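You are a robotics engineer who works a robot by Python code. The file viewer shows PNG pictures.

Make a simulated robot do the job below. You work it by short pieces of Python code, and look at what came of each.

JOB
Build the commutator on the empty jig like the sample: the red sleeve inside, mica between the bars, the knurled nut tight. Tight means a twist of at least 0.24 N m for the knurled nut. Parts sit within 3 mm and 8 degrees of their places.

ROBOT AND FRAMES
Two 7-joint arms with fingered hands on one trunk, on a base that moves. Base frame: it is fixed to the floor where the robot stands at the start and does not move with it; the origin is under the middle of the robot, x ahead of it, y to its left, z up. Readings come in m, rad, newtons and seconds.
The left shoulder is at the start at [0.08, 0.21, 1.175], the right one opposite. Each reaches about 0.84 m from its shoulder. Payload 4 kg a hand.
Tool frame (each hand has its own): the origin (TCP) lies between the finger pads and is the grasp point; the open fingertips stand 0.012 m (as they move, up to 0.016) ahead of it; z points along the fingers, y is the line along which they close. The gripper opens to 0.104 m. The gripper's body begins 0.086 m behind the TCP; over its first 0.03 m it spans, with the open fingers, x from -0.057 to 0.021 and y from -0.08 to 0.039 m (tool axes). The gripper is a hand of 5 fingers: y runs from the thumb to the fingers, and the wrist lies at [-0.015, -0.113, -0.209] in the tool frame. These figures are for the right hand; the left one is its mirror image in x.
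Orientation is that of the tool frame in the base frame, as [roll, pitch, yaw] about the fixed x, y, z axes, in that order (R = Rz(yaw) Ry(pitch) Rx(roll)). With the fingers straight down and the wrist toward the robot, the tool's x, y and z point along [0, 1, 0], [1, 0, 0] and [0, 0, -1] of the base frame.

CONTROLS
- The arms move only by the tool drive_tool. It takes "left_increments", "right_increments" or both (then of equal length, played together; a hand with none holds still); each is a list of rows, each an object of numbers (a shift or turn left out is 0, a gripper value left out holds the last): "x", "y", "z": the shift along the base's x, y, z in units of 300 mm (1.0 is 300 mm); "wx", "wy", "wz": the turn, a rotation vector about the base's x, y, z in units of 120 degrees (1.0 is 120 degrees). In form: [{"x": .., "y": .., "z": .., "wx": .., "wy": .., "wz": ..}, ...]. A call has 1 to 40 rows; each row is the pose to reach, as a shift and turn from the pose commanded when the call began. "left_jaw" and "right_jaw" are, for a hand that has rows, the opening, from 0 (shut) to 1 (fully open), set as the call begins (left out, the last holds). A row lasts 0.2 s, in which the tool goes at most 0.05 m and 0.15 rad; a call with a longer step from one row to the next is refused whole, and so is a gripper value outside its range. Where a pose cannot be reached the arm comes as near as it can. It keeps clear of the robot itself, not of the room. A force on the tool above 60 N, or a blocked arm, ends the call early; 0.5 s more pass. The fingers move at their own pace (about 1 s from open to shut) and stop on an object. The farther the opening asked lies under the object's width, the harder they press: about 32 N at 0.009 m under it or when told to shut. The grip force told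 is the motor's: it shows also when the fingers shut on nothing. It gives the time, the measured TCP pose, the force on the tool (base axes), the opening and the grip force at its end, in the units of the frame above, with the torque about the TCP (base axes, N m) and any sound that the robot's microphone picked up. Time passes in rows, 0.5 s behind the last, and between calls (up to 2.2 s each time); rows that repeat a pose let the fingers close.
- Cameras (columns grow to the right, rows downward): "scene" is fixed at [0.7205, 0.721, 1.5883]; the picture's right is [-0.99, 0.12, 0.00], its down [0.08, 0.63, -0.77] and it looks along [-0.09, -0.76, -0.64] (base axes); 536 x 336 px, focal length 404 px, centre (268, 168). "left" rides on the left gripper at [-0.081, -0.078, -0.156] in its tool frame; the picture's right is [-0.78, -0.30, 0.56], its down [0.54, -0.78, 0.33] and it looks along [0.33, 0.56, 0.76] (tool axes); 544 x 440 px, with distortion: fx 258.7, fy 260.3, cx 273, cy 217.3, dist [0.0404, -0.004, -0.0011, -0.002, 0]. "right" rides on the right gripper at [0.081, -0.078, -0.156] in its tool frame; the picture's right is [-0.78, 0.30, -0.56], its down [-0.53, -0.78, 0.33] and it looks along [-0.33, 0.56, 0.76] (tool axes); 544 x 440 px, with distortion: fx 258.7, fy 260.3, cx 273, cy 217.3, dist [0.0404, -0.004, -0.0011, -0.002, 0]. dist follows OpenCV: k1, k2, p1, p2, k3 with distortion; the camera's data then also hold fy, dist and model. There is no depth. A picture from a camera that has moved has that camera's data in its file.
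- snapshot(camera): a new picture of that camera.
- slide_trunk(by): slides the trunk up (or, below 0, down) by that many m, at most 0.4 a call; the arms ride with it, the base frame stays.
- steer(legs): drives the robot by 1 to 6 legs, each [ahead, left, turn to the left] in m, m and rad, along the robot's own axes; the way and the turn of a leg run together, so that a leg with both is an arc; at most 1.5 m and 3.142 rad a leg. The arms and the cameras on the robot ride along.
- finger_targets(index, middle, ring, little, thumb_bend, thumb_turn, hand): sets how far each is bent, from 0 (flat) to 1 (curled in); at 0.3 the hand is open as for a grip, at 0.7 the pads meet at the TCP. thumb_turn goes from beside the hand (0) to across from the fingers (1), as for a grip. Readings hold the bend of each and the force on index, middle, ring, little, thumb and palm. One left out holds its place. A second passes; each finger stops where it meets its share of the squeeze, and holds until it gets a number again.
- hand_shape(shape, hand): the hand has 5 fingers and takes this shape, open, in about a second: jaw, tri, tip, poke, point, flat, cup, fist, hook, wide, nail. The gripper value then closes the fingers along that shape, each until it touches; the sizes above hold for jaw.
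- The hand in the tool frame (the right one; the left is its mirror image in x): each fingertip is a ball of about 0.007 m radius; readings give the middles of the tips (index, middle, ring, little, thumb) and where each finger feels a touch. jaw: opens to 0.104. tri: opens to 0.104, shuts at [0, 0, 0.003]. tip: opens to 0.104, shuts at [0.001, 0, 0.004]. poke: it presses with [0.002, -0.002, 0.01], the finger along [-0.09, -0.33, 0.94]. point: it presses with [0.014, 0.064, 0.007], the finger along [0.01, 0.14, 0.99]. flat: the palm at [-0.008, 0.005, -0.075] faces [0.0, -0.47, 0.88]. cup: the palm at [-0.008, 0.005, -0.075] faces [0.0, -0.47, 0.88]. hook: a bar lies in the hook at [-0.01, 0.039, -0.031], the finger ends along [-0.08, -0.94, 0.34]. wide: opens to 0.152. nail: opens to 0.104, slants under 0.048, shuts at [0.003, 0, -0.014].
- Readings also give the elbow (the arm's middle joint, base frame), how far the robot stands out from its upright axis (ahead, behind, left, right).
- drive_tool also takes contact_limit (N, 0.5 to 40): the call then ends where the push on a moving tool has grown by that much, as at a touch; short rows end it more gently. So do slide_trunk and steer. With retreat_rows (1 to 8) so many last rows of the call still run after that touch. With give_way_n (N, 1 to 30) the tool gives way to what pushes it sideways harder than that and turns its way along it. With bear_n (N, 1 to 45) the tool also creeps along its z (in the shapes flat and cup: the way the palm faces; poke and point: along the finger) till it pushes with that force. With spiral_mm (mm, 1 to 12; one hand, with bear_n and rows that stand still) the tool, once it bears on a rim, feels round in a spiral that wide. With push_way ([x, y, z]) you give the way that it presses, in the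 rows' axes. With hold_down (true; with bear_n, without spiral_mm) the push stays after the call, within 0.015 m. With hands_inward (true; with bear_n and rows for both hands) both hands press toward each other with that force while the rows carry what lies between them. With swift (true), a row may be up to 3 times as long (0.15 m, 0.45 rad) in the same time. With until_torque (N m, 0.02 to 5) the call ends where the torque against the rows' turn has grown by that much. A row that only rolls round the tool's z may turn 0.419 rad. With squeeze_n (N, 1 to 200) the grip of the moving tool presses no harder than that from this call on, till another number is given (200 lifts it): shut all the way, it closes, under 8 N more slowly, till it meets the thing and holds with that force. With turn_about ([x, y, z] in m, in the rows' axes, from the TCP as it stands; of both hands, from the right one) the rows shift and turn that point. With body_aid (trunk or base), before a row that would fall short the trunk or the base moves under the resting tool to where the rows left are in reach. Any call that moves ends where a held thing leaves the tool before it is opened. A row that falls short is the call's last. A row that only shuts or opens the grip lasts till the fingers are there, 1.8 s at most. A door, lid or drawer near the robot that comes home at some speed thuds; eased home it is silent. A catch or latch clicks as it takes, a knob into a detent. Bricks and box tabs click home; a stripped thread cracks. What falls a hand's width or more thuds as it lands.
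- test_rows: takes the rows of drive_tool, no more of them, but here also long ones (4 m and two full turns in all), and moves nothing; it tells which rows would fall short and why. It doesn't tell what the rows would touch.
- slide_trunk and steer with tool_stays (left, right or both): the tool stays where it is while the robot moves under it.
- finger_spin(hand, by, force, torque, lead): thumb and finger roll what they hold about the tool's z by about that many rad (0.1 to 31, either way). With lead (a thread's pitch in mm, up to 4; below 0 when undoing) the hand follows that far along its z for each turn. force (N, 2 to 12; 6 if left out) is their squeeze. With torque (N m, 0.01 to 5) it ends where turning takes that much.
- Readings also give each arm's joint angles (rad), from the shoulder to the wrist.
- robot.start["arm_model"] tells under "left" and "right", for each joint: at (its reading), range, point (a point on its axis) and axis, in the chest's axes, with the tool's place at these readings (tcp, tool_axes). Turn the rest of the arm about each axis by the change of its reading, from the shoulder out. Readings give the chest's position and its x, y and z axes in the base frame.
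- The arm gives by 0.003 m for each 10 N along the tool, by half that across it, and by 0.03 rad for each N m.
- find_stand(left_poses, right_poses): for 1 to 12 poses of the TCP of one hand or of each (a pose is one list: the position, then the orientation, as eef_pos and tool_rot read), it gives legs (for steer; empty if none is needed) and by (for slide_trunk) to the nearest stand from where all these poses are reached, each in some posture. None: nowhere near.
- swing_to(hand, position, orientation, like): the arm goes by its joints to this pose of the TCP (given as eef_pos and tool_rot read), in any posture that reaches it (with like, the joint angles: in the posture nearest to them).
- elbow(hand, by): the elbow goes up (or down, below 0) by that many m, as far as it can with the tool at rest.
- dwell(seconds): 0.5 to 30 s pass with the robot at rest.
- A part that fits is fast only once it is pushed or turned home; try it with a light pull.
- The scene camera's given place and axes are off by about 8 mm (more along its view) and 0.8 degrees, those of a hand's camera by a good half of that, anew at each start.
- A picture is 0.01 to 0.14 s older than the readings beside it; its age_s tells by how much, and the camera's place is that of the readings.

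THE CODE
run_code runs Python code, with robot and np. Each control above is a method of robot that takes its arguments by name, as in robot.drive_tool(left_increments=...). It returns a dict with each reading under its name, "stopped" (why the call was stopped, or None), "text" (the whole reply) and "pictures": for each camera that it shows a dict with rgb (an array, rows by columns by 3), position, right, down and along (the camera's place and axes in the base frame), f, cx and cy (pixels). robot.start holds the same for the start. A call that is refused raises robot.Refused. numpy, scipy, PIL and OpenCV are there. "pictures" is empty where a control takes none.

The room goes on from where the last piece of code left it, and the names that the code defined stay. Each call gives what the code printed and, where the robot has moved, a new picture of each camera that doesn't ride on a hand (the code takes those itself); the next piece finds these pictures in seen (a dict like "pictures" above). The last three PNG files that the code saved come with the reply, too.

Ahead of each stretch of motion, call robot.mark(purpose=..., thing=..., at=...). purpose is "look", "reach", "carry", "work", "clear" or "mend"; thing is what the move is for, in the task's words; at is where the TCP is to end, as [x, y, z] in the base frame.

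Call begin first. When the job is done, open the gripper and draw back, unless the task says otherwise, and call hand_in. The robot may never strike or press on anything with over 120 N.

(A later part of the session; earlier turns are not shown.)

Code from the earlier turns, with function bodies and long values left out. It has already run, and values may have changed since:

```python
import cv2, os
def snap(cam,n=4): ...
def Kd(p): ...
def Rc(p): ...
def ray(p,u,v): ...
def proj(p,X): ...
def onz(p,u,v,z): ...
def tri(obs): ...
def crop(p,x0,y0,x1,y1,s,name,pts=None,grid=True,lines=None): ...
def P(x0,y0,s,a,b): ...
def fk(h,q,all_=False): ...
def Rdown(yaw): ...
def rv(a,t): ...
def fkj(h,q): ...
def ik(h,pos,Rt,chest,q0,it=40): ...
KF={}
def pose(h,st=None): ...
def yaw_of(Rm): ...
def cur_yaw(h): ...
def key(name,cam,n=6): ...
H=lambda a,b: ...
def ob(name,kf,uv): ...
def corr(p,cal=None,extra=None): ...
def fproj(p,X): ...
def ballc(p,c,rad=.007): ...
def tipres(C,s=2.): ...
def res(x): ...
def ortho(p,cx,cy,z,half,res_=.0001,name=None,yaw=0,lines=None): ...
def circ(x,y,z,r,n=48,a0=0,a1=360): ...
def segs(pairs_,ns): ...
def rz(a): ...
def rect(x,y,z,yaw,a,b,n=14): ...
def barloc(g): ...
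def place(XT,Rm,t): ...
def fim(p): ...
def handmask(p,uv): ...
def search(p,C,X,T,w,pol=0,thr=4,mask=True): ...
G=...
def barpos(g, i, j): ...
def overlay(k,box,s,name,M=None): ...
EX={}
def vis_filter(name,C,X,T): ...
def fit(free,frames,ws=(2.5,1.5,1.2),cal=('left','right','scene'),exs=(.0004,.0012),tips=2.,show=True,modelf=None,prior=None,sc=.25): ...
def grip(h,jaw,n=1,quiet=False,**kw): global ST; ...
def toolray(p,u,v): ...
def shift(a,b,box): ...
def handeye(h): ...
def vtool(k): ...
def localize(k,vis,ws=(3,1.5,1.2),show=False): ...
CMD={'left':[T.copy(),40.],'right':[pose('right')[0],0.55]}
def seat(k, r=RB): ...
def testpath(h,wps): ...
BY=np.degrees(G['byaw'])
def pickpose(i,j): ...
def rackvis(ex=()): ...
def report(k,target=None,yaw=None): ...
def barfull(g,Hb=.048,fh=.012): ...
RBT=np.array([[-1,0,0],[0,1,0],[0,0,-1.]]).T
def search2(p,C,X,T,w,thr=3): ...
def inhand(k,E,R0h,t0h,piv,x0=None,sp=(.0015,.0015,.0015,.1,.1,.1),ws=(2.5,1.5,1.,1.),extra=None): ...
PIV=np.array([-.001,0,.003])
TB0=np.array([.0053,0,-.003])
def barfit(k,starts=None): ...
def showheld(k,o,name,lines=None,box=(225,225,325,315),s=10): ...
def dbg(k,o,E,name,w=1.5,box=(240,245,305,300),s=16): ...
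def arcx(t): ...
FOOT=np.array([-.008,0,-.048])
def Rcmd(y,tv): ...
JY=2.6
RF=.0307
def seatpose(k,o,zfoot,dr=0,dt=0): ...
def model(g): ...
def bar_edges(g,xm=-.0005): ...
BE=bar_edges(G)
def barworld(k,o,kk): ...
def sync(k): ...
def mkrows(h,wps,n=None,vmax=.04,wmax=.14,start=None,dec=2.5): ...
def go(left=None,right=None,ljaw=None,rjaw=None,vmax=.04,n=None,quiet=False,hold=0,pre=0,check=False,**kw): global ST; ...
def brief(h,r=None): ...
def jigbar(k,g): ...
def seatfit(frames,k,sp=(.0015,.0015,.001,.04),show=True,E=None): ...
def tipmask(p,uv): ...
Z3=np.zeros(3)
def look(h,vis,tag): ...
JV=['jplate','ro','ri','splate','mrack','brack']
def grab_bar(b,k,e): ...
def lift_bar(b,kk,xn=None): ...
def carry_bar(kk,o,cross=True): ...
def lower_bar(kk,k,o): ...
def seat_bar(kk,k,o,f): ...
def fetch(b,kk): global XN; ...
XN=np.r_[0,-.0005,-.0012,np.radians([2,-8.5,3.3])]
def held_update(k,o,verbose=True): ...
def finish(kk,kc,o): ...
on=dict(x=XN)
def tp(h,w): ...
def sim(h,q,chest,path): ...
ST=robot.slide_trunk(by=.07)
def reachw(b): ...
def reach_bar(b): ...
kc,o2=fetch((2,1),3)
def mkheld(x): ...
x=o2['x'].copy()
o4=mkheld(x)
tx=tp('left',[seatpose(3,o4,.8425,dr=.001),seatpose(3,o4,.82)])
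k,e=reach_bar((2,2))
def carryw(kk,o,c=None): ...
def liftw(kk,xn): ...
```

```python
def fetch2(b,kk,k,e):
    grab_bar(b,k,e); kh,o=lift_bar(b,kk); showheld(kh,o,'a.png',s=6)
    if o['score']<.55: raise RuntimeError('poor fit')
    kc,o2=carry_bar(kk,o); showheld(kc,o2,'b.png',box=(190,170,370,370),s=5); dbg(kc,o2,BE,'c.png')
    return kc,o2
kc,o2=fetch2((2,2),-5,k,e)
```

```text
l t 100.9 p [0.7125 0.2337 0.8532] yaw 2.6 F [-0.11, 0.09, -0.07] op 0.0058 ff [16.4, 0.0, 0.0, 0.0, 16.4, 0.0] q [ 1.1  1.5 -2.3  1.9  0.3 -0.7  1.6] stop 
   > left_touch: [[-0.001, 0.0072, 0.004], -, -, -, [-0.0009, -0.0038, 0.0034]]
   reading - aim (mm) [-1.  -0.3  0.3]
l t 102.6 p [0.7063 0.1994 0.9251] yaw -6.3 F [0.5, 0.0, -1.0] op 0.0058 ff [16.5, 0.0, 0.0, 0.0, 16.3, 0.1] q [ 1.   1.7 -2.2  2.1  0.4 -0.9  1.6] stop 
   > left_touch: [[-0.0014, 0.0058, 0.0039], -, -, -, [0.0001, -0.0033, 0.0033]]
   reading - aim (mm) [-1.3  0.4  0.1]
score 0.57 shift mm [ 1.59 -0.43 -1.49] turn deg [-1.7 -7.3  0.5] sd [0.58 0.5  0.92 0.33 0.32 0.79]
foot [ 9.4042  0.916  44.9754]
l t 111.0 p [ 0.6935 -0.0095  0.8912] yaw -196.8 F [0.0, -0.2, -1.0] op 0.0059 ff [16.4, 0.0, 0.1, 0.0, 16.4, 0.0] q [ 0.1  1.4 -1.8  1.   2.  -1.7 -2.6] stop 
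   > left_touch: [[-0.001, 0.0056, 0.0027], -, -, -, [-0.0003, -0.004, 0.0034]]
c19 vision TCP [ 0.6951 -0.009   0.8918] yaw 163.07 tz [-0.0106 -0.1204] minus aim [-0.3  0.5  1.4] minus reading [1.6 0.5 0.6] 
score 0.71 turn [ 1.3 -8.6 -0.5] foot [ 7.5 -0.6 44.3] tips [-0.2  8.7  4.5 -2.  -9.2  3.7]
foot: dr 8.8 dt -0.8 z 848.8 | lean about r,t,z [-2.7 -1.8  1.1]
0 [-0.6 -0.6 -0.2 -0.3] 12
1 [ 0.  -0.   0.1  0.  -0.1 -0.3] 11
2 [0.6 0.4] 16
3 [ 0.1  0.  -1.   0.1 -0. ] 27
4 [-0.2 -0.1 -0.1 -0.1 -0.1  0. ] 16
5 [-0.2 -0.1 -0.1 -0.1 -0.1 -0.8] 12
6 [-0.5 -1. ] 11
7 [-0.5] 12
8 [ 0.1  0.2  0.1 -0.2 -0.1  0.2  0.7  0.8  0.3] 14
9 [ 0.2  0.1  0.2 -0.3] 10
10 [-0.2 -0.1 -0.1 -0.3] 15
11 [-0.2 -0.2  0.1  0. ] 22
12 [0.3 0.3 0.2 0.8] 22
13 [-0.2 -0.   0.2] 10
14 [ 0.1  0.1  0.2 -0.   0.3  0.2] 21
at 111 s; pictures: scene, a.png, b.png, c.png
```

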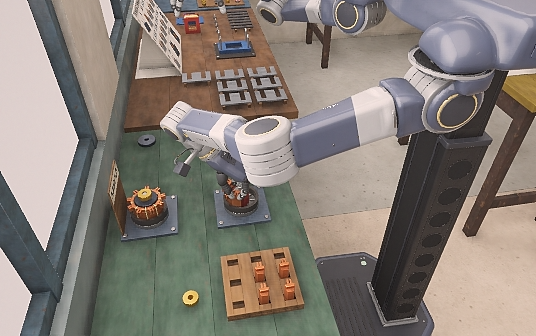

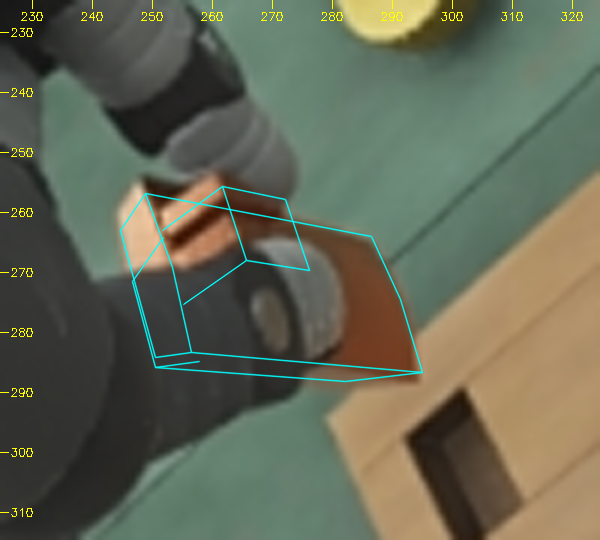

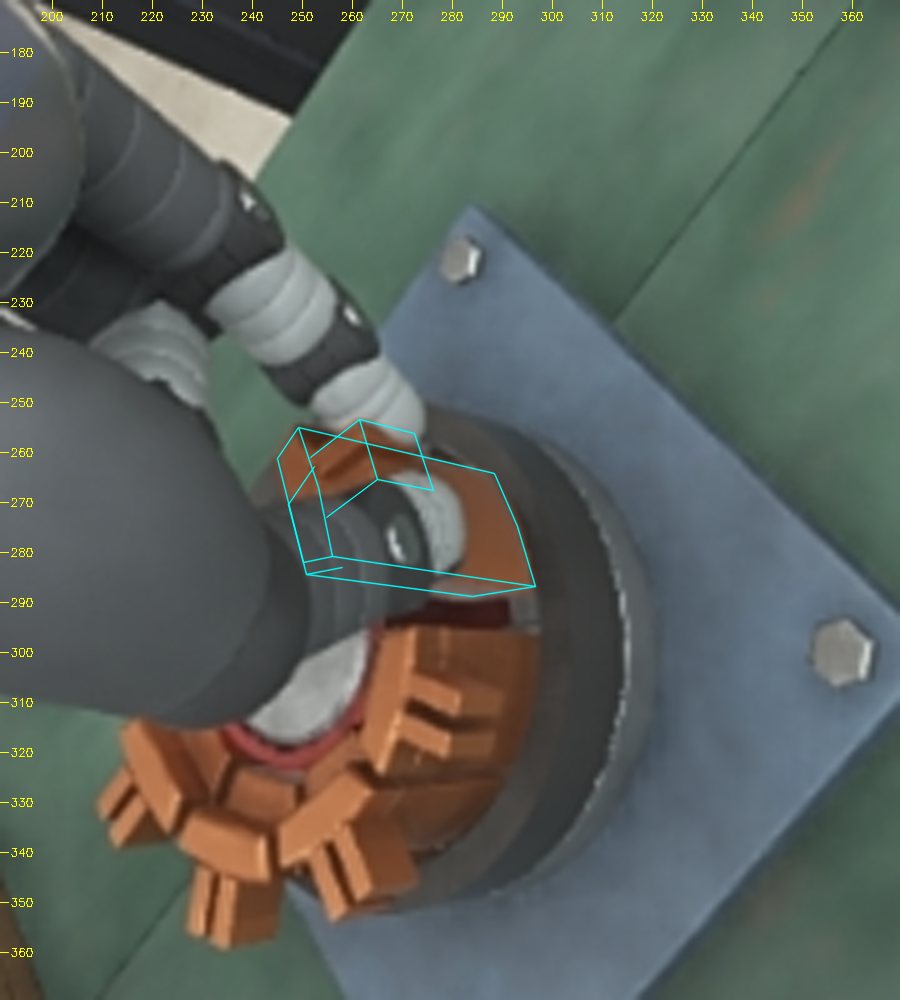

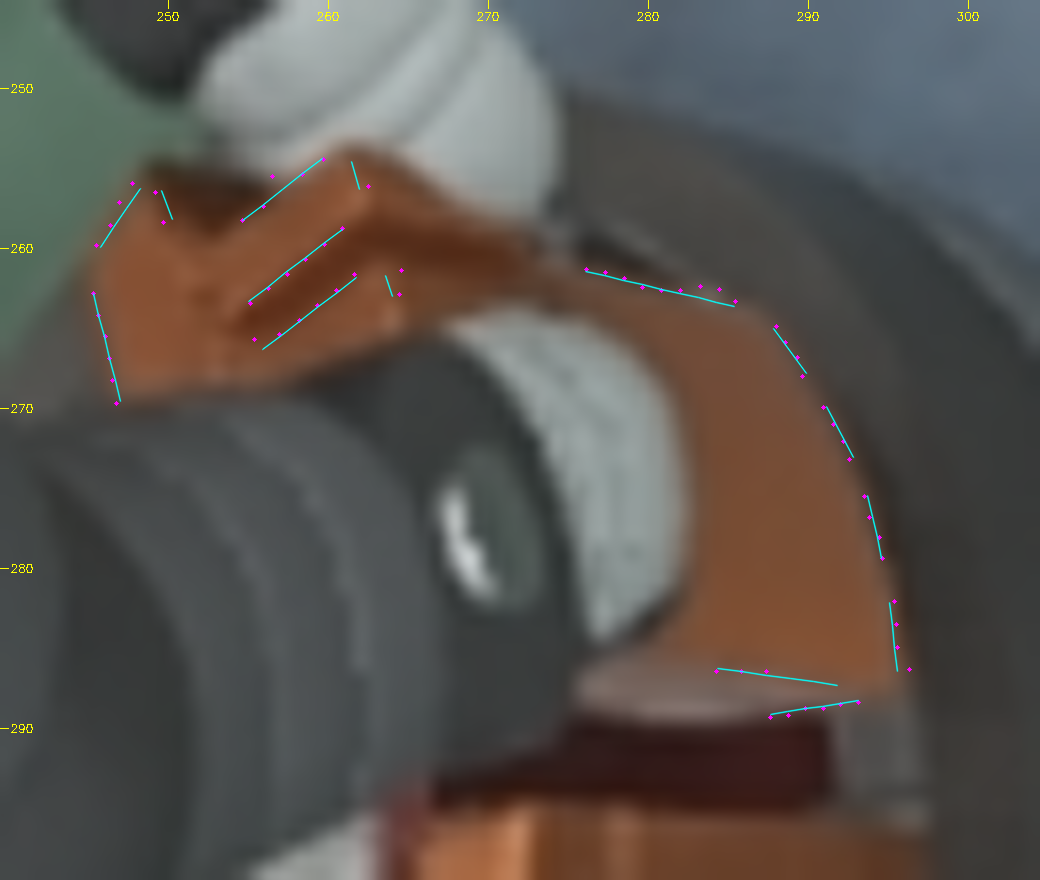

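```python
def barfit(k,starts=None):
    best=None
    for x0 in (starts or [])+[np.r_[dx,dy,-.0012,a,b,c] for dx in (0,.001) for dy in (-.0015,0,.0015) for a in (.02,.07) for b in (-.13,-.18) for c in (-.02,.06)]:
        o=inhand(k,BE,RBT,TB0,PIV,x0,ws=(2,1.2,1))
        if best is None or o['score']>best['score']: best=o
    print('score %.2f'%best['score'],'shift mm',np.round(best['x'][:3]*1000,2),'turn deg',np.round(np.degrees(best['x'][3:]),1),'foot',np.round((best['R']@FOOT+best['t'])*1000,1))
    return best
oh=barfit('h18'); o3=barfit(kc,[o2['x'],oh['x']])
o4=mkheld((o2['x']+o3['x'])/2); print((o4['R']@FOOT+o4['t'])*1000)
assert np.linalg.norm((o2['R']-o3['R'])@FOOT+o2['t']-o3['t'])<.0015
ke=finish(-5,kc,o4)
```

```text
score 0.75 shift mm [ 1.24  1.22 -2.4 ] turn deg [ 1.5 -7.4  0. ] foot [ 9.   0.1 44.1]
score 0.71 shift mm [ 0.14  0.27 -2.87] turn deg [ 1.2 -8.3 -0.6] foot [ 7.3 -0.8 43.7]
[ 7.3551 -0.6601 43.9974]
d20 vision TCP [ 0.6944 -0.0161  0.8734] yaw 161.92 tz [-0.0663 -0.126 ] minus aim [0.2 0.3 0.5] minus reading [0.8 1.3 2. ] 
foot: dr 1.1 dt 0.0 z 830.9 | lean about r,t,z [ 0.2 -0.4 -0.1]
tips [-0.7  9.2  2.9 -0.3 -9.   2.9]
Traceback (most recent call last):
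  File "code58", line 12, in <module>
    ke=finish(-5,kc,o4)
  File "code49", line 12, in finish
    showheld(kd,o,'a.png',box=(210,200,350,340),s=7); raise RuntimeError('look')
                                                      ^^^^^^^^^^^^^^^^^^^^^^^^^^
RuntimeError: look
at 113 s; pictures: scene, a.png
```

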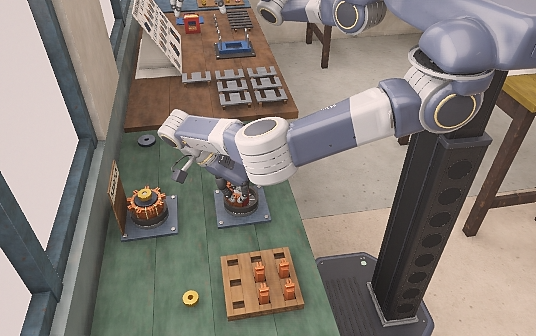

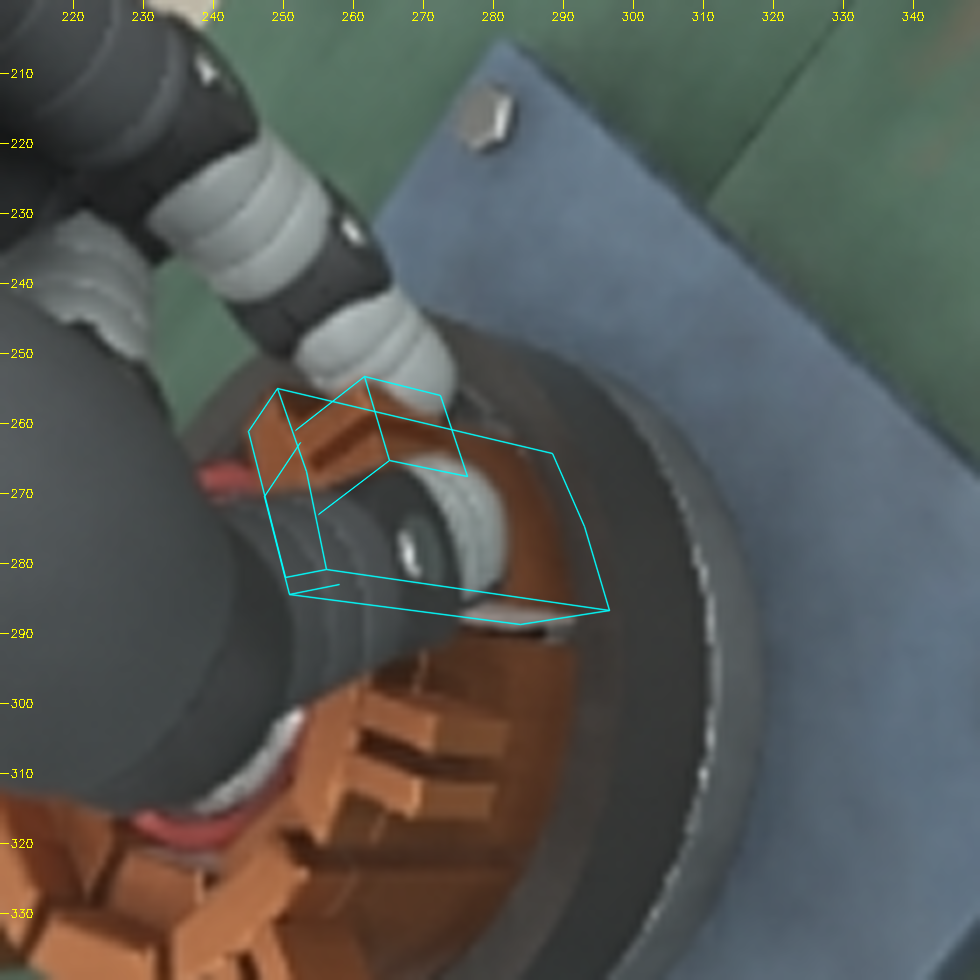

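```python
def finish(kk,kc,o):
    kd,f=lower_bar(kk,kc,o)
    if f[2]>.834 or np.abs(KF[kd]['tips'][[0,4]]-KF[kc]['tips'][[0,4]]).max()>.0028:
        showheld(kd,o,'a.png',box=(210,200,350,340),s=7); raise RuntimeError('look')
    ke,f=seat_bar(kk,kd,o,f); showheld(ke,o,'c.png',box=(210,200,350,340),s=6)
    if f[2]>.8245: raise RuntimeError('not down')
    return ke
f,w=barworld('d20',o4,-5); ke,f=seat_bar(-5,'d20',o4,f); showheld(ke,o4,'c.png',box=(210,200,350,340),s=6)
print(tp('left',reachw((1,1))),len(mkrows('left',reachw((1,1)))))
```

```text
foot: dr 1.1 dt 0.0 z 830.9 | lean about r,t,z [ 0.2 -0.4 -0.1]
l t 114.4 p [ 0.694  -0.0168  0.8659] yaw -198.1 F [0.0, 1.2, -1.0] op 0.0065 ff [17.3, 0.1, 0.1, 0.1, 17.3, 0.0] q [-0.   1.3 -1.8  0.8  2.  -1.7 -2.7] stop stopped in row 6 (left hand): the force on the tool changed by as much as was asked; the c
   > left_touch: [[-0.0011, 0.0053, 0.0027], -, -, -, [0.0005, -0.0046, 0.0032]]
   reading - aim (mm) [0.1 0.3 3.8]
foot: dr 0.9 dt -0.5 z 823.4 | lean about r,t,z [ 0.2 -0.3 -0. ]
['every row is in reach'] 30
at 114 s; pictures: scene, c.png
```

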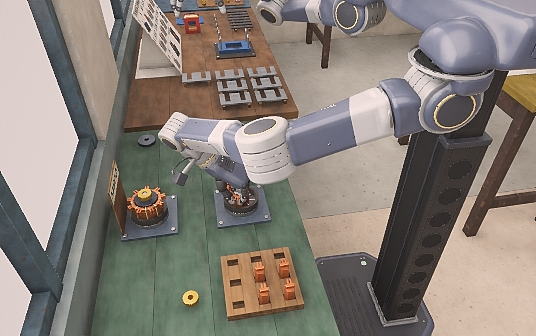

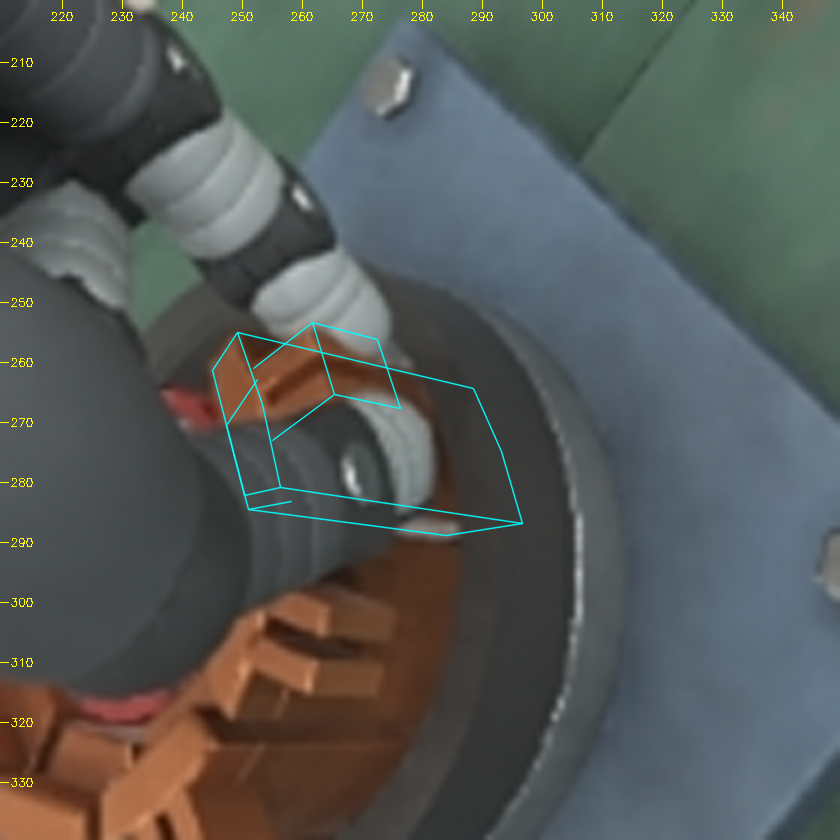

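```python
def fetch(b,kk):
    k,e=reach_bar(b)
    w=liftw(kk,XN); w+=carryw(kk,on,w[-1]); tx=tp('left',w+[seatpose(kk,on,.82)])
    if not tx[0].startswith('every'):
        global pend; pend=(b,kk,k,e); raise RuntimeError(str(tx))
    return fetch2(b,kk,k,e)
def dbg(k,o,E,name,w=1.5,box=(240,245,305,300),s=12):
    X=E[0]@o['R'].T+o['t']; ok,n,q,b=search2(KF[k],o['C'],X,E[1]@o['R'].T,w)
    crop(KF[k],*box,s,name,pts=q[ok],lines=[fproj(o['C'],X[E[2]==i]) for i in np.unique(E[2])])
kc,o2=fetch((1,1),-4)
for kk in (-5,3): seatfit([kc],kk)
```

```text
p22 vision TCP [0.656  0.1763 0.8537] yaw 2.42 tz [-0.0005 -0.0082] minus aim [-3.7 -0.8  0.2] minus reading [-0.8 -1.8 -0.3] minus target [-3.7 -0.8  0.2]
bar edge hits 23
l t 124.0 p [0.66   0.1763 0.8535] yaw 2.4 F [0.05, -0.04, 0.16] op 0.0079 ff [16.2, 0.0, 0.1, 0.0, 16.1, 0.0] q [ 1.4  1.  -2.2  2.1  0.2 -1.1  1.2] stop 
   > left_touch: [[-0.0011, 0.0056, 0.0037], -, -, -, [-0.0002, -0.0041, 0.0016]]
   reading - aim (mm) [-2.6 -1.5  0.1]
l t 126.0 p [0.6595 0.1414 0.9244] yaw -6.4 F [-0.7, 0.4, -2.1] op 0.0079 ff [16.0, 0.0, 0.1, 0.0, 16.0, 0.0] q [ 1.1  1.1 -2.   2.2  0.3 -1.4  1.1] stop 
   > left_touch: [[-0.0006, 0.0057, 0.0032], -, -, -, [0.0005, -0.0034, 0.0016]]
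   reading - aim (mm) [-3.1 -1.4 -0.6]
score 0.76 shift mm [-0.33  0.52 -1.91] turn deg [ 1.5 -6.8  2.9] foot [ 7.9 -0.  44.5]
foot [ 7.8987 -0.0171 44.4815]
l t 132.3 p [ 0.6599 -0.0126  0.8919] yaw -154.6 F [-0.7, -0.3, -0.5] op 0.0079 ff [15.9, 0.0, 0.0, 0.0, 15.8, 0.1] q [ 0.4  1.1 -1.5  1.3  1.8 -1.6 -1.9] stop 
   > left_touch: [[-0.0008, 0.0064, 0.0031], -, -, -, [-0.0017, -0.0037, 0.0021]]
c24 vision TCP [ 0.6596 -0.0121  0.8916] yaw -154.60 tz [ 0.0183 -0.1146] minus aim [-2.2  0.8  1.4] minus reading [-0.3  0.5 -0.3] 
score 0.71 turn [ 1.7 -7.6  0.1] foot [ 7.  -0.7 45.2] tips [-0.7  9.   2.8  0.6 -9.2  2.1]
foot: dr 8.6 dt 1.2 z 847.5 | lean about r,t,z [ 0.2 -1.2  2.8]
seat -5 top: dr -0.0 dt 0.2 dz 0.2 turn -0.3 n 16
seat 3 top: dr 0.2 dt -0.2 dz -0.2 turn -3.0 n 26
at 132 s; pictures: scene, a.png, b.png, c.png
```

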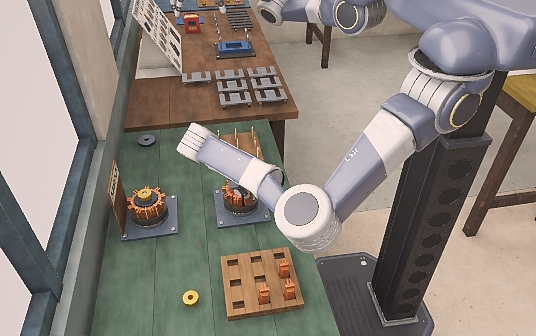

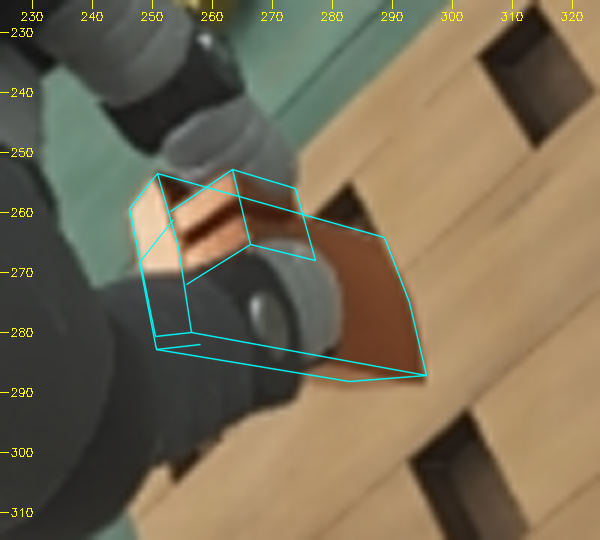

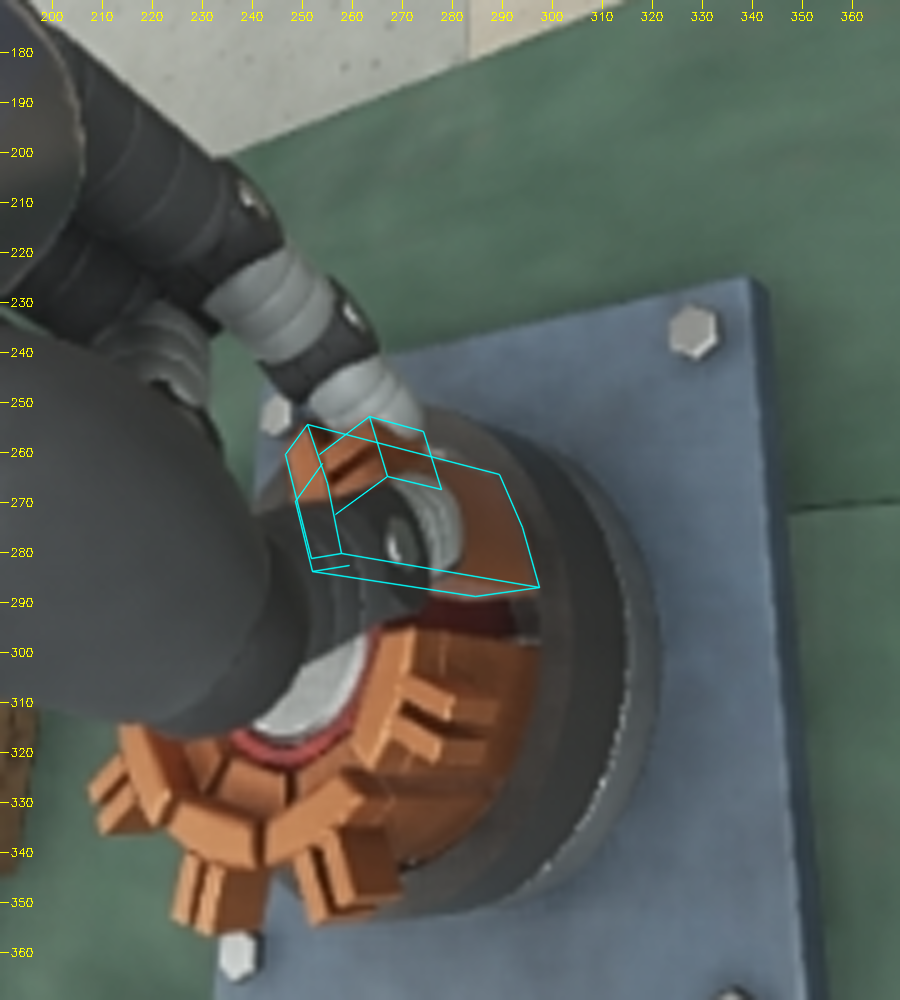

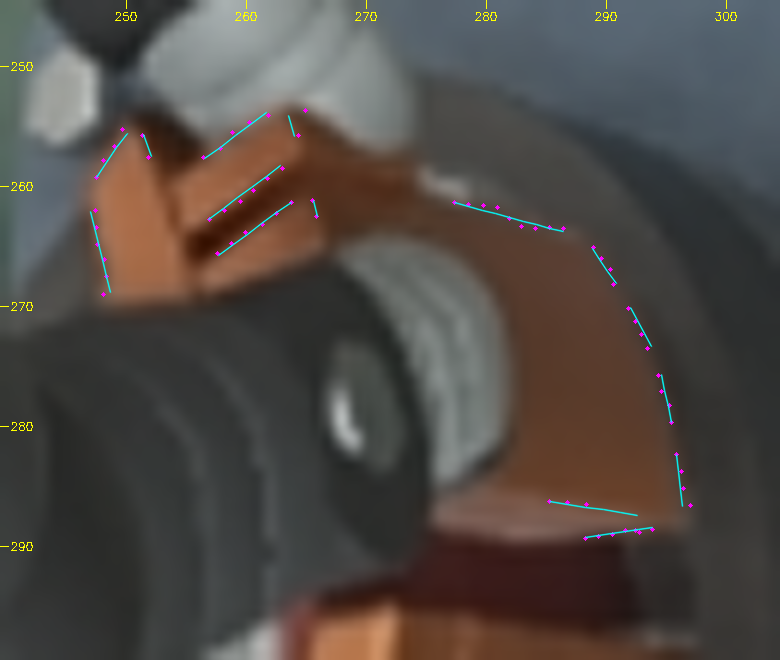

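```python
BIAS={'left':np.array([-.0031,-.0006,.0002]),'right':np.zeros(3)}
def shiftframe(h,d):
    CMD[h][0]=CMD[h][0]+d; BIAS[h]=BIAS[h]-d
def lower_bar(kk,k,o):
    h='left'; shiftframe(h,(vtool(k)[0]-CMD[h][0])*.8)
    go(left=[seatpose(kk,o,.8425,dr=.0012),seatpose(kk,o,.8305,dr=.0002)],vmax=.005,contact_limit=3,quiet=True)
    k=look('left',JV,'d'); report(k); f,w=barworld(k,o,kk)
    return k,f
def seat_bar(kk,k,o,f):
    c=CMD['left']; ez=vtool(k)[0][2]-c[0][2]; a=np.radians(JY+40*kk-90); d=rz(a)@[RF+.0003-f[0],-f[1],0]*.9; dz=.8200-f[2]
    go(left=[(c[0]+d+[0,0,-.002],c[1],c[2]),(c[0]+d+[0,0,dz],c[1],c[2])],vmax=.003,contact_limit=2.5,quiet=True)
    k=look('left',JV,'e'); f,w=barworld(k,o,kk)
    if ST['stopped']: CMD['left'][0][2]=vtool(k)[0][2]-ez
    return k,f
def reachw(b):
    pp=pickpose(*b)-BIAS['left']; c=CMD['left']; st=c[0]; d=pp-st; y0=c[1]
    w=[] if st[2]>.91 else [(c[0]+[0,0,.02],c[1],c[2],.014),(c[0]+[0,0,.045]+d*[.03,.03,0],y0+(BY-y0)*.04,c[2]*.7)]
    return w+[(np.r_[(st+d*.4)[:2],.925],y0+(BY-y0)*.5,Z3),(np.r_[(st+d*.93)[:2],.893],BY+(y0-BY)*.02,Z3),(pp+[0,0,.016],BY,Z3),(pp,BY,Z3,.012)]
def reach_bar(b):
    pp=pickpose(*b); robot.mark(purpose='reach',thing='bar',at=pp.round(4).tolist())
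    go(left=reachw(b),ljaw=.24,pre=2 if ST['left_opening']<.015 else 0,vmax=.04,check=True,quiet=True)
    k=look('left',rackvis([b]),'p'); T,_=report(k,pp)
    X,Tn,_=model(G)['bar%d%d'%b]; C=corr(KF[k],extra=EX[k]); ok,n,q=search(KF[k],C,X[:30],Tn[:30],1.5,1,mask=False)
    good=(np.abs(((fproj(C,X[:30])-q)*n).sum(1))[ok]<.8).sum(); print('bar edge hits',good)
    if good<10: raise RuntimeError('bar not seen in place')
    BIAS['left']=BIAS['left']+(T-pp)*.6; shiftframe('left',BIAS['left'].copy())
    return k,T-pp
ke=finish(-4,kc,o2)
kc,o2=fetch((1,2),-3)
for kk in (-4,-5): seatfit([kc],kk)
```

```text
d25 vision TCP [ 0.6638 -0.0191  0.8734] yaw -157.50 tz [ 0.0206 -0.1263] minus aim [-0.2 -0.7 -0.9] minus reading [ 1.7 -0.1 -0.5] 
foot: dr -0.0 dt 0.5 z 829.5 | lean about r,t,z [-0.  -0.5 -0.1]
l t 135.7 p [ 0.6638 -0.0204  0.8676] yaw -157.5 F [0.3, 0.1, 0.0] op 0.008 ff [16.2, 0.0, 0.1, 0.1, 16.5, 0.0] q [ 0.3  1.1 -1.5  1.2  1.8 -1.6 -2. ] stop stopped in row 5 (left hand): the force on the tool changed by as much as was asked; the c
   > left_touch: [[-0.0014, 0.0052, 0.0036], -, -, -, [-0.0013, -0.0051, 0.0032]]
   reading - aim (mm) [-0.5 -2.5  2.7]
foot: dr -0.3 dt 0.1 z 823.1 | lean about r,t,z [ 0.  -0.6 -0.1]
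p27 vision TCP [0.6581 0.2319 0.853 ] yaw 2.48 tz [ 0.0022 -0.0054] minus aim [-0.4 -1.4 -1.5] minus reading [-0.5  1.7 -0. ] minus target [ 1.  -0.2 -0.6]
bar edge hits 21
l t 145.1 p [0.6582 0.2306 0.8531] yaw 2.5 F [-0.36, 0.17, 0.27] op 0.006 ff [17.1, 0.0, 0.0, 0.0, 17.6, 0.0] q [ 1.7  0.9 -2.1  2.   0.3 -1.   0.8] stop 
   > left_touch: [[-0.0018, 0.0062, 0.0034], -, -, -, [0.0, -0.0039, 0.0032]]
l t 146.7 p [0.6533 0.1967 0.9255] yaw -6.2 F [0.4, -0.2, -1.0] op 0.0056 ff [17.1, 0.0, 0.1, 0.1, 17.0, 0.0] q [ 1.5  1.  -2.   2.3  0.3 -1.2  0.8] stop 
   > left_touch: [[-0.0022, 0.0062, 0.0038], -, -, -, [-0.0001, -0.0043, 0.0038]]
   reading - aim (mm) [ 1.  -0.3  0.5]
score 0.74 shift mm [ 0.03  1.25 -2.67] turn deg [ 3.4 -8.3  7.7] foot [ 7.2  0.2 43.9]
foot [ 7.216   0.2135 43.9199]
l t 150.8 p [ 0.6369 -0.0356  0.8895] yaw -110.0 F [-0.8, -0.8, -1.0] op 0.006 ff [17.1, 0.0, 0.0, 0.0, 17.1, 0.1] q [ 0.6  1.3 -1.9  1.7  1.8 -0.7 -1.1] stop 
   > left_touch: [[-0.0016, 0.0058, 0.004], -, -, -, [-0.0012, -0.0038, 0.0022]]
c29 vision TCP [ 0.6367 -0.0339  0.8904] yaw -109.98 tz [ 0.1051 -0.111 ] minus aim [0.4 0.8 1. ] minus reading [-0.2  1.7  0.9] 
score 0.74 turn [  2.7 -10.4  -1.9] foot [ 5.4 -1.  44.9] tips [-2.6  9.4  3.9 -1.2 -7.8  2.4]
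foot: dr 8.0 dt -1.7 z 846.7 | lean about r,t,z [ 1.5 -2.5  9.5]
seat -4 top: dr -0.6 dt 0.3 dz 0.2 turn -0.1 n 5
seat -5 top: dr 0.3 dt -0.2 dz 0.1 turn -2.1 n 20
at 151 s; pictures: scene, a.png, b.png, c.png
```

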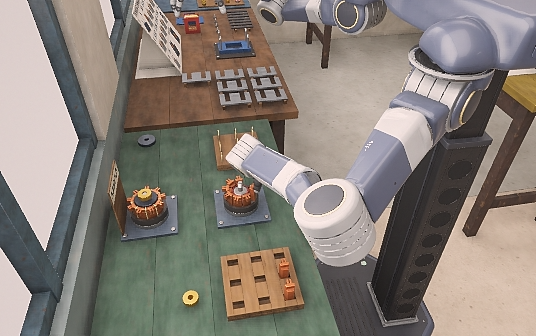

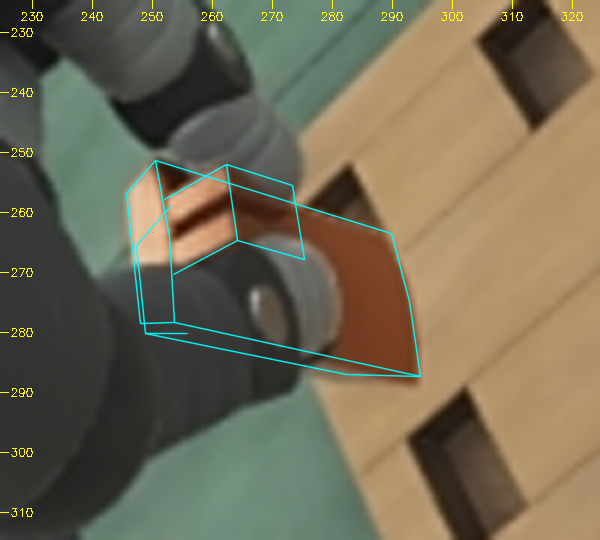

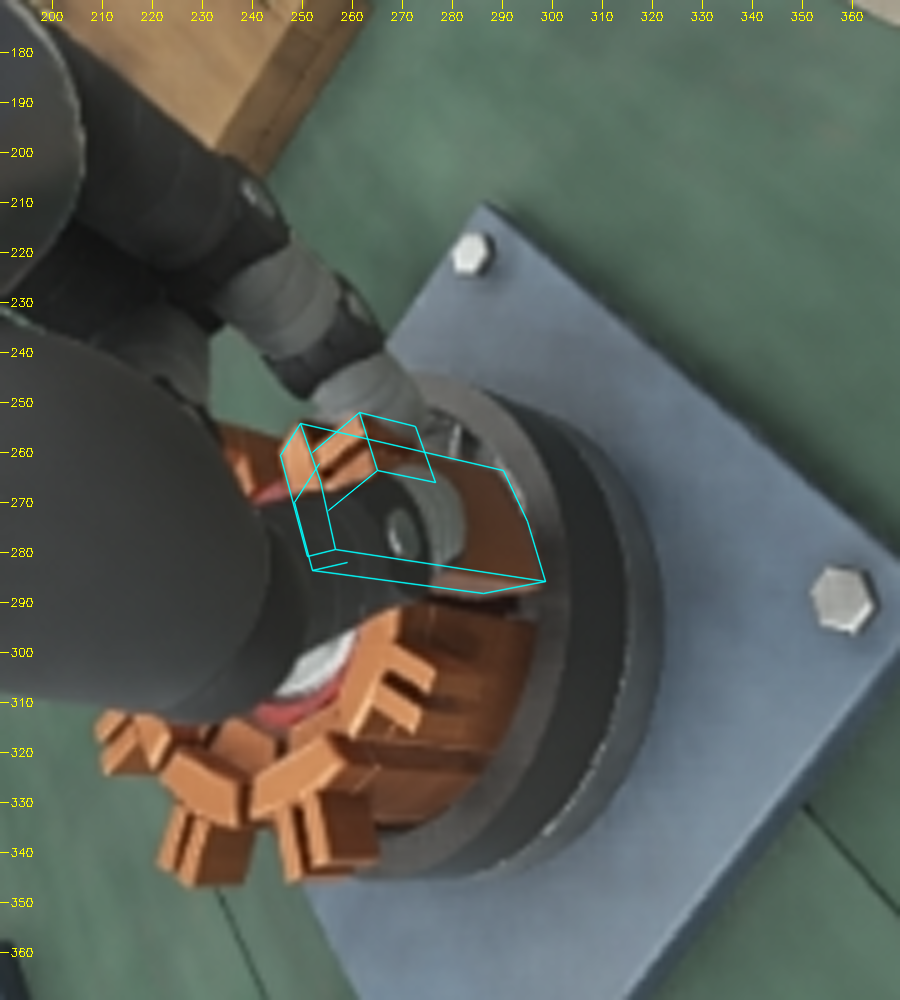

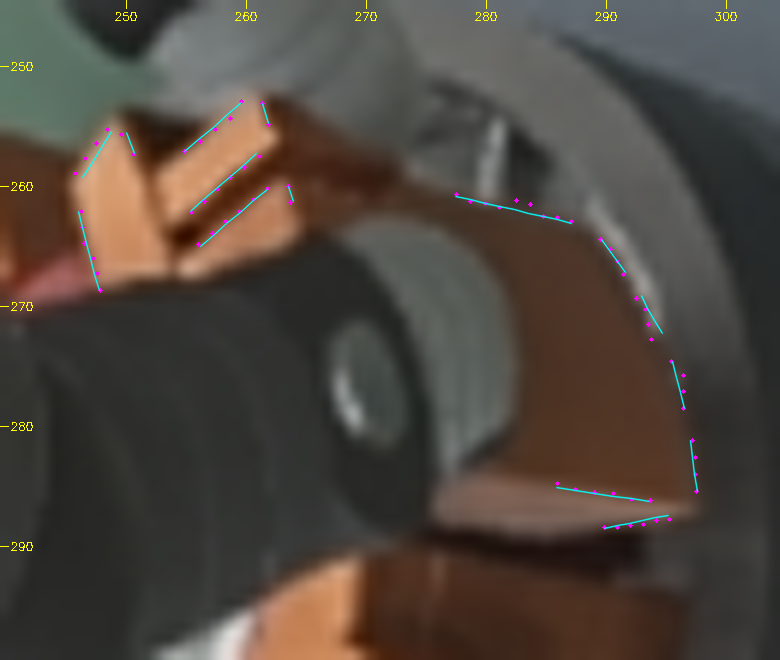

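```python
def tipmask(p,uv):
    if p['cam']=='scene': return np.zeros(len(uv),bool)
    shut=p['tips'][0][1]-p['tips'][4][1]<.024
    if shut: poly=[(0,255),(160,155),(215,160),(250,205),(272,240),(298,262),(299,288),(272,292),(245,308),(228,318),(160,305),(90,440),(0,440)]
    else: poly=[(0,255),(160,155),(215,160),(250,205),(272,238),(272,253),(240,255),(243,275),(262,276),(280,272),(288,285),(283,305),(235,332),(160,315),(90,440),(0,440)]
    poly=np.array(poly,np.float32)
    if p['cam']=='right': poly[:,0]=536-poly[:,0]; poly[poly[:,0]>530,0]=544
    return np.array([cv2.pointPolygonTest(poly,(float(a),float(b)),False)>0 for a,b in uv])
for kk in (-4,-5,3): seatfit([kc],kk)
ke=finish(-3,kc,o2)
```

```text
seat -4 top: dr -0.6 dt 0.3 dz 0.1 turn 0.3 n 24
seat -5 top: dr 0.1 dt 0.1 dz 0.4 turn -0.9 n 25
seat 3 top: dr -0.1 dt 0.3 dz 0.4 turn -2.7 n 29
d30 vision TCP [ 0.6418 -0.0379  0.8734] yaw -119.57 tz [ 0.1288 -0.1232] minus aim [ 0.1 -0.6 -0.2] minus reading [0.8 0.4 0.6] 
foot: dr 0.2 dt 0.4 z 830.1 | lean about r,t,z [-0.  -0.5 -0. ]
l t 153.9 p [ 0.6411 -0.0388  0.8666] yaw -119.7 F [0.4, 0.0, -0.5] op 0.0058 ff [17.0, 0.1, 0.0, 0.0, 17.5, 0.1] q [ 0.6  1.2 -1.9  1.6  1.9 -0.8 -1.4] stop stopped in row 6 (left hand): the force on the tool changed by as much as was asked; the c
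   > left_touch: [[-0.0013, 0.0062, 0.0029], -, -, -, [-0.0018, -0.0035, 0.0032]]
   reading - aim (mm) [-0.7 -1.8  3.1]
foot: dr -0.1 dt 0.5 z 823.0 | lean about r,t,z [ 0.1 -0.5 -0.1]
at 154 s; pictures: scene, c.png
```

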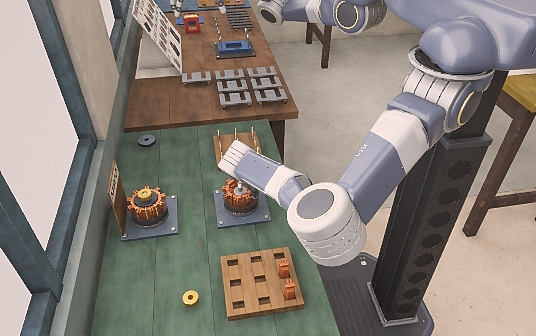

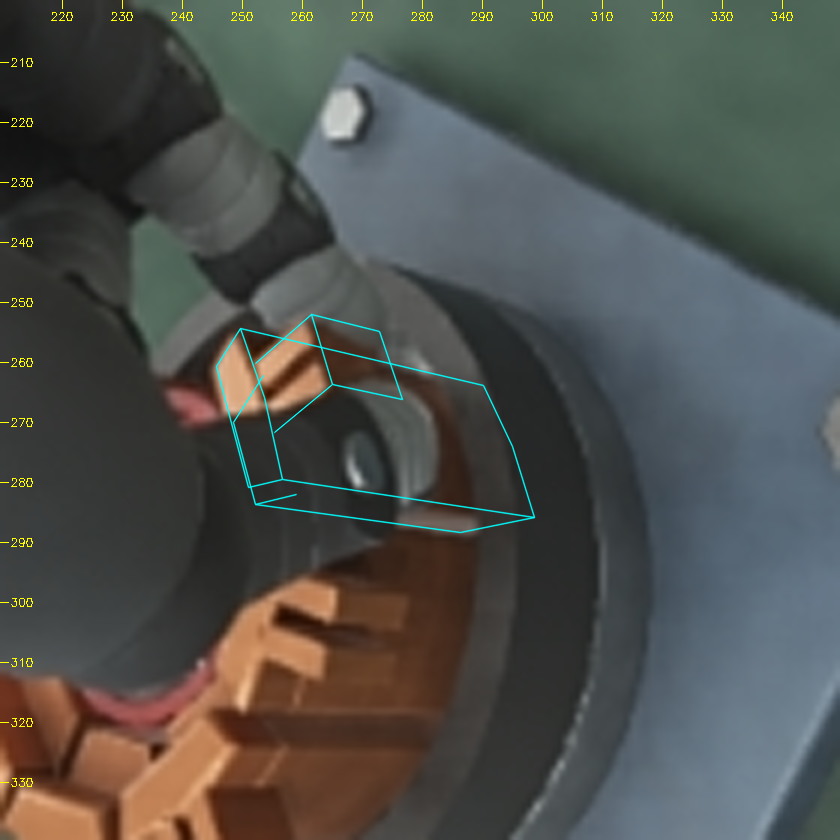

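```python
def fetch2(b,kk,k,e):
    grab_bar(b,k,e); kh,o=lift_bar(b,kk); showheld(kh,o,'a.png',s=6)
    if o['score']<.55: raise RuntimeError('poor fit')
    x=o['x'].copy(); x[5]*=.35; x[4]-=.02   # the pinch settles like this on the way
    kc,o2=carry_bar(kk,mkheld(x)); showheld(kc,o2,'b.png',box=(190,170,370,370),s=5); dbg(kc,o2,BE,'c.png')
    return kc,o2
kc,o2=fetch((0,1),-2)
for kk in (-3,-4): seatfit([kc],kk)
```

```text
p32 vision TCP [0.6051 0.1744 0.8533] yaw 2.75 tz [ 0.0029 -0.0055] minus aim [ 0.1 -0.9 -1.1] minus reading [-0.9  1.4 -0.4] minus target [ 0.4 -0.2 -0.3]
bar edge hits 20
l t 161.9 p [0.6063 0.1729 0.8539] yaw 2.7 F [0.02, 0.13, 0.09] op 0.0024 ff [0.0, 0.0, 0.0, 0.0, 0.0, 0.0] q [ 1.6  1.  -2.4  2.2  0.  -1.1  1.2] stop stopped in row 1 (left hand): the held thing left the tool; the commanded pose is now the 
Traceback (most recent call last):
  File "code63", line 8, in <module>
    kc,o2=fetch((0,1),-2)
          ~~~~~^^^^^^^^^^
  File "code60", line 7, in fetch
    return fetch2(b,kk,k,e)
  File "code63", line 3, in fetch2
    grab_bar(b,k,e); kh,o=lift_bar(b,kk); showheld(kh,o,'a.png',s=6)
    ~~~~~~~~^^^^^^^
  File "code43", line 21, in grab_bar
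    if not(.003<ST['left_opening']<.011 and ST['left_finger forces'][0]>4): raise RuntimeError('no hold')
                                                                            ^^^^^^^^^^^^^^^^^^^^^^^^^^^^^
RuntimeError: no hold
at 162 s; pictures: scene
```

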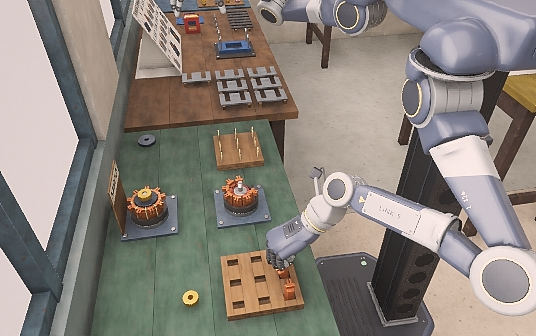

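```python
print(ST['text'])
k=look('left',rackvis([(0,1)]),'m'); report(k,pickpose(0,1))
M=model(G)
overlay('p32',(210,215,330,325),8,'a.png',M={'b':M['bar01']}); overlay(k,(210,215,330,325),8,'b.png',M={'b':M['bar01']})
crop(snap('scene'),255,230,315,310,12,'c.png')
```

```text
t: 161.9
left_eef_pos: [0.6063, 0.1729, 0.8539]
left_tool_rot: [3.14, 0.006, 1.618]
left_ft_force: [-0.1, 0.3, 0.4]
left_mean force: [0.02, 0.13, 0.09]
left_torque: [0.03, -0.01, 0.0]
left_opening: 0.0024
left_grasp_force: 18.1
left_shape: tip
left_bend: [0.73, 0.95, 0.96, 0.97, 0.68, 1.0]
left_finger forces: [0.0, 0.0, 0.0, 0.0, 0.0, 0.0]
left_fingertips: [[-0.0034, -0.0031, 0.0001], [0.0086, -0.0046, -0.0505], [0.0253, -0.0065, -0.058], [0.0362, -0.0078, -0.0641], [0.0048, -0.0024, 0.0005]]
left_joint angles: [1.583, 1.019, -2.398, 2.204, 0.012, -1.073, 1.227]
left_elbow: [0.3282, 0.4366, 1.1064]
right_eef_pos: [0.7436, -0.3438, 1.2329]
right_tool_rot: [-3.139, 0.001, 1.58]
right_ft_force: [0.6, 0.0, -0.1]
right_mean force: [-0.07, 0.01, 0.18]
right_torque: [0.0, 0.01, 0.02]
right_opening: 0.1034
right_grasp_force: 0.1
right_shape: jaw
right_bend: [0.3, 0.3, 0.3, 0.3, 0.3, 0.97]
right_finger forces: [0.1, 0.1, 0.0, 0.1, 0.0, 0.0]
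right_fingertips: [[0.0054, 0.0584, 0.0027], [-0.0111, 0.0593, 0.004], [-0.0287, 0.0587, -0.0005], [-0.0432, 0.0566, -0.0184], [-0.0001, -0.0591, 0.002]]
right_joint angles: [0.934, 1.436, -0.595, 1.744, 1.121, -2.004, 0.429]
right_elbow: [0.5204, -0.4883, 1.1957]
left joints allow a turn about the tool's z of: [1.047, -1.222]
trunk travel left (down, up): [-0.625, 0.215]
robot x, y, heading: [0.2732, -0.0442, 0.009]
stands out: [0.547, 0.27, 0.546, 0.529]
chest position: [0.2725, -0.039, 1.2505]
chest axes: [[1.0, 0.0096, -0.0019], [-0.0096, 1.0, 0.0001], [0.0019, -0.0001, 1.0]]
stopped in row 1 (left hand): the held thing left the tool; the commanded pose is now the measured one
m33 vision TCP [0.6054 0.1745 0.8533] yaw 2.71 tz [ 0.0028 -0.0055] minus aim [ 0.5 -0.  -0.1] minus reading [-0.9  1.6 -0.6] minus target [ 0.7 -0.1 -0.2]
at 162 s; pictures: a.png, b.png, c.png
```

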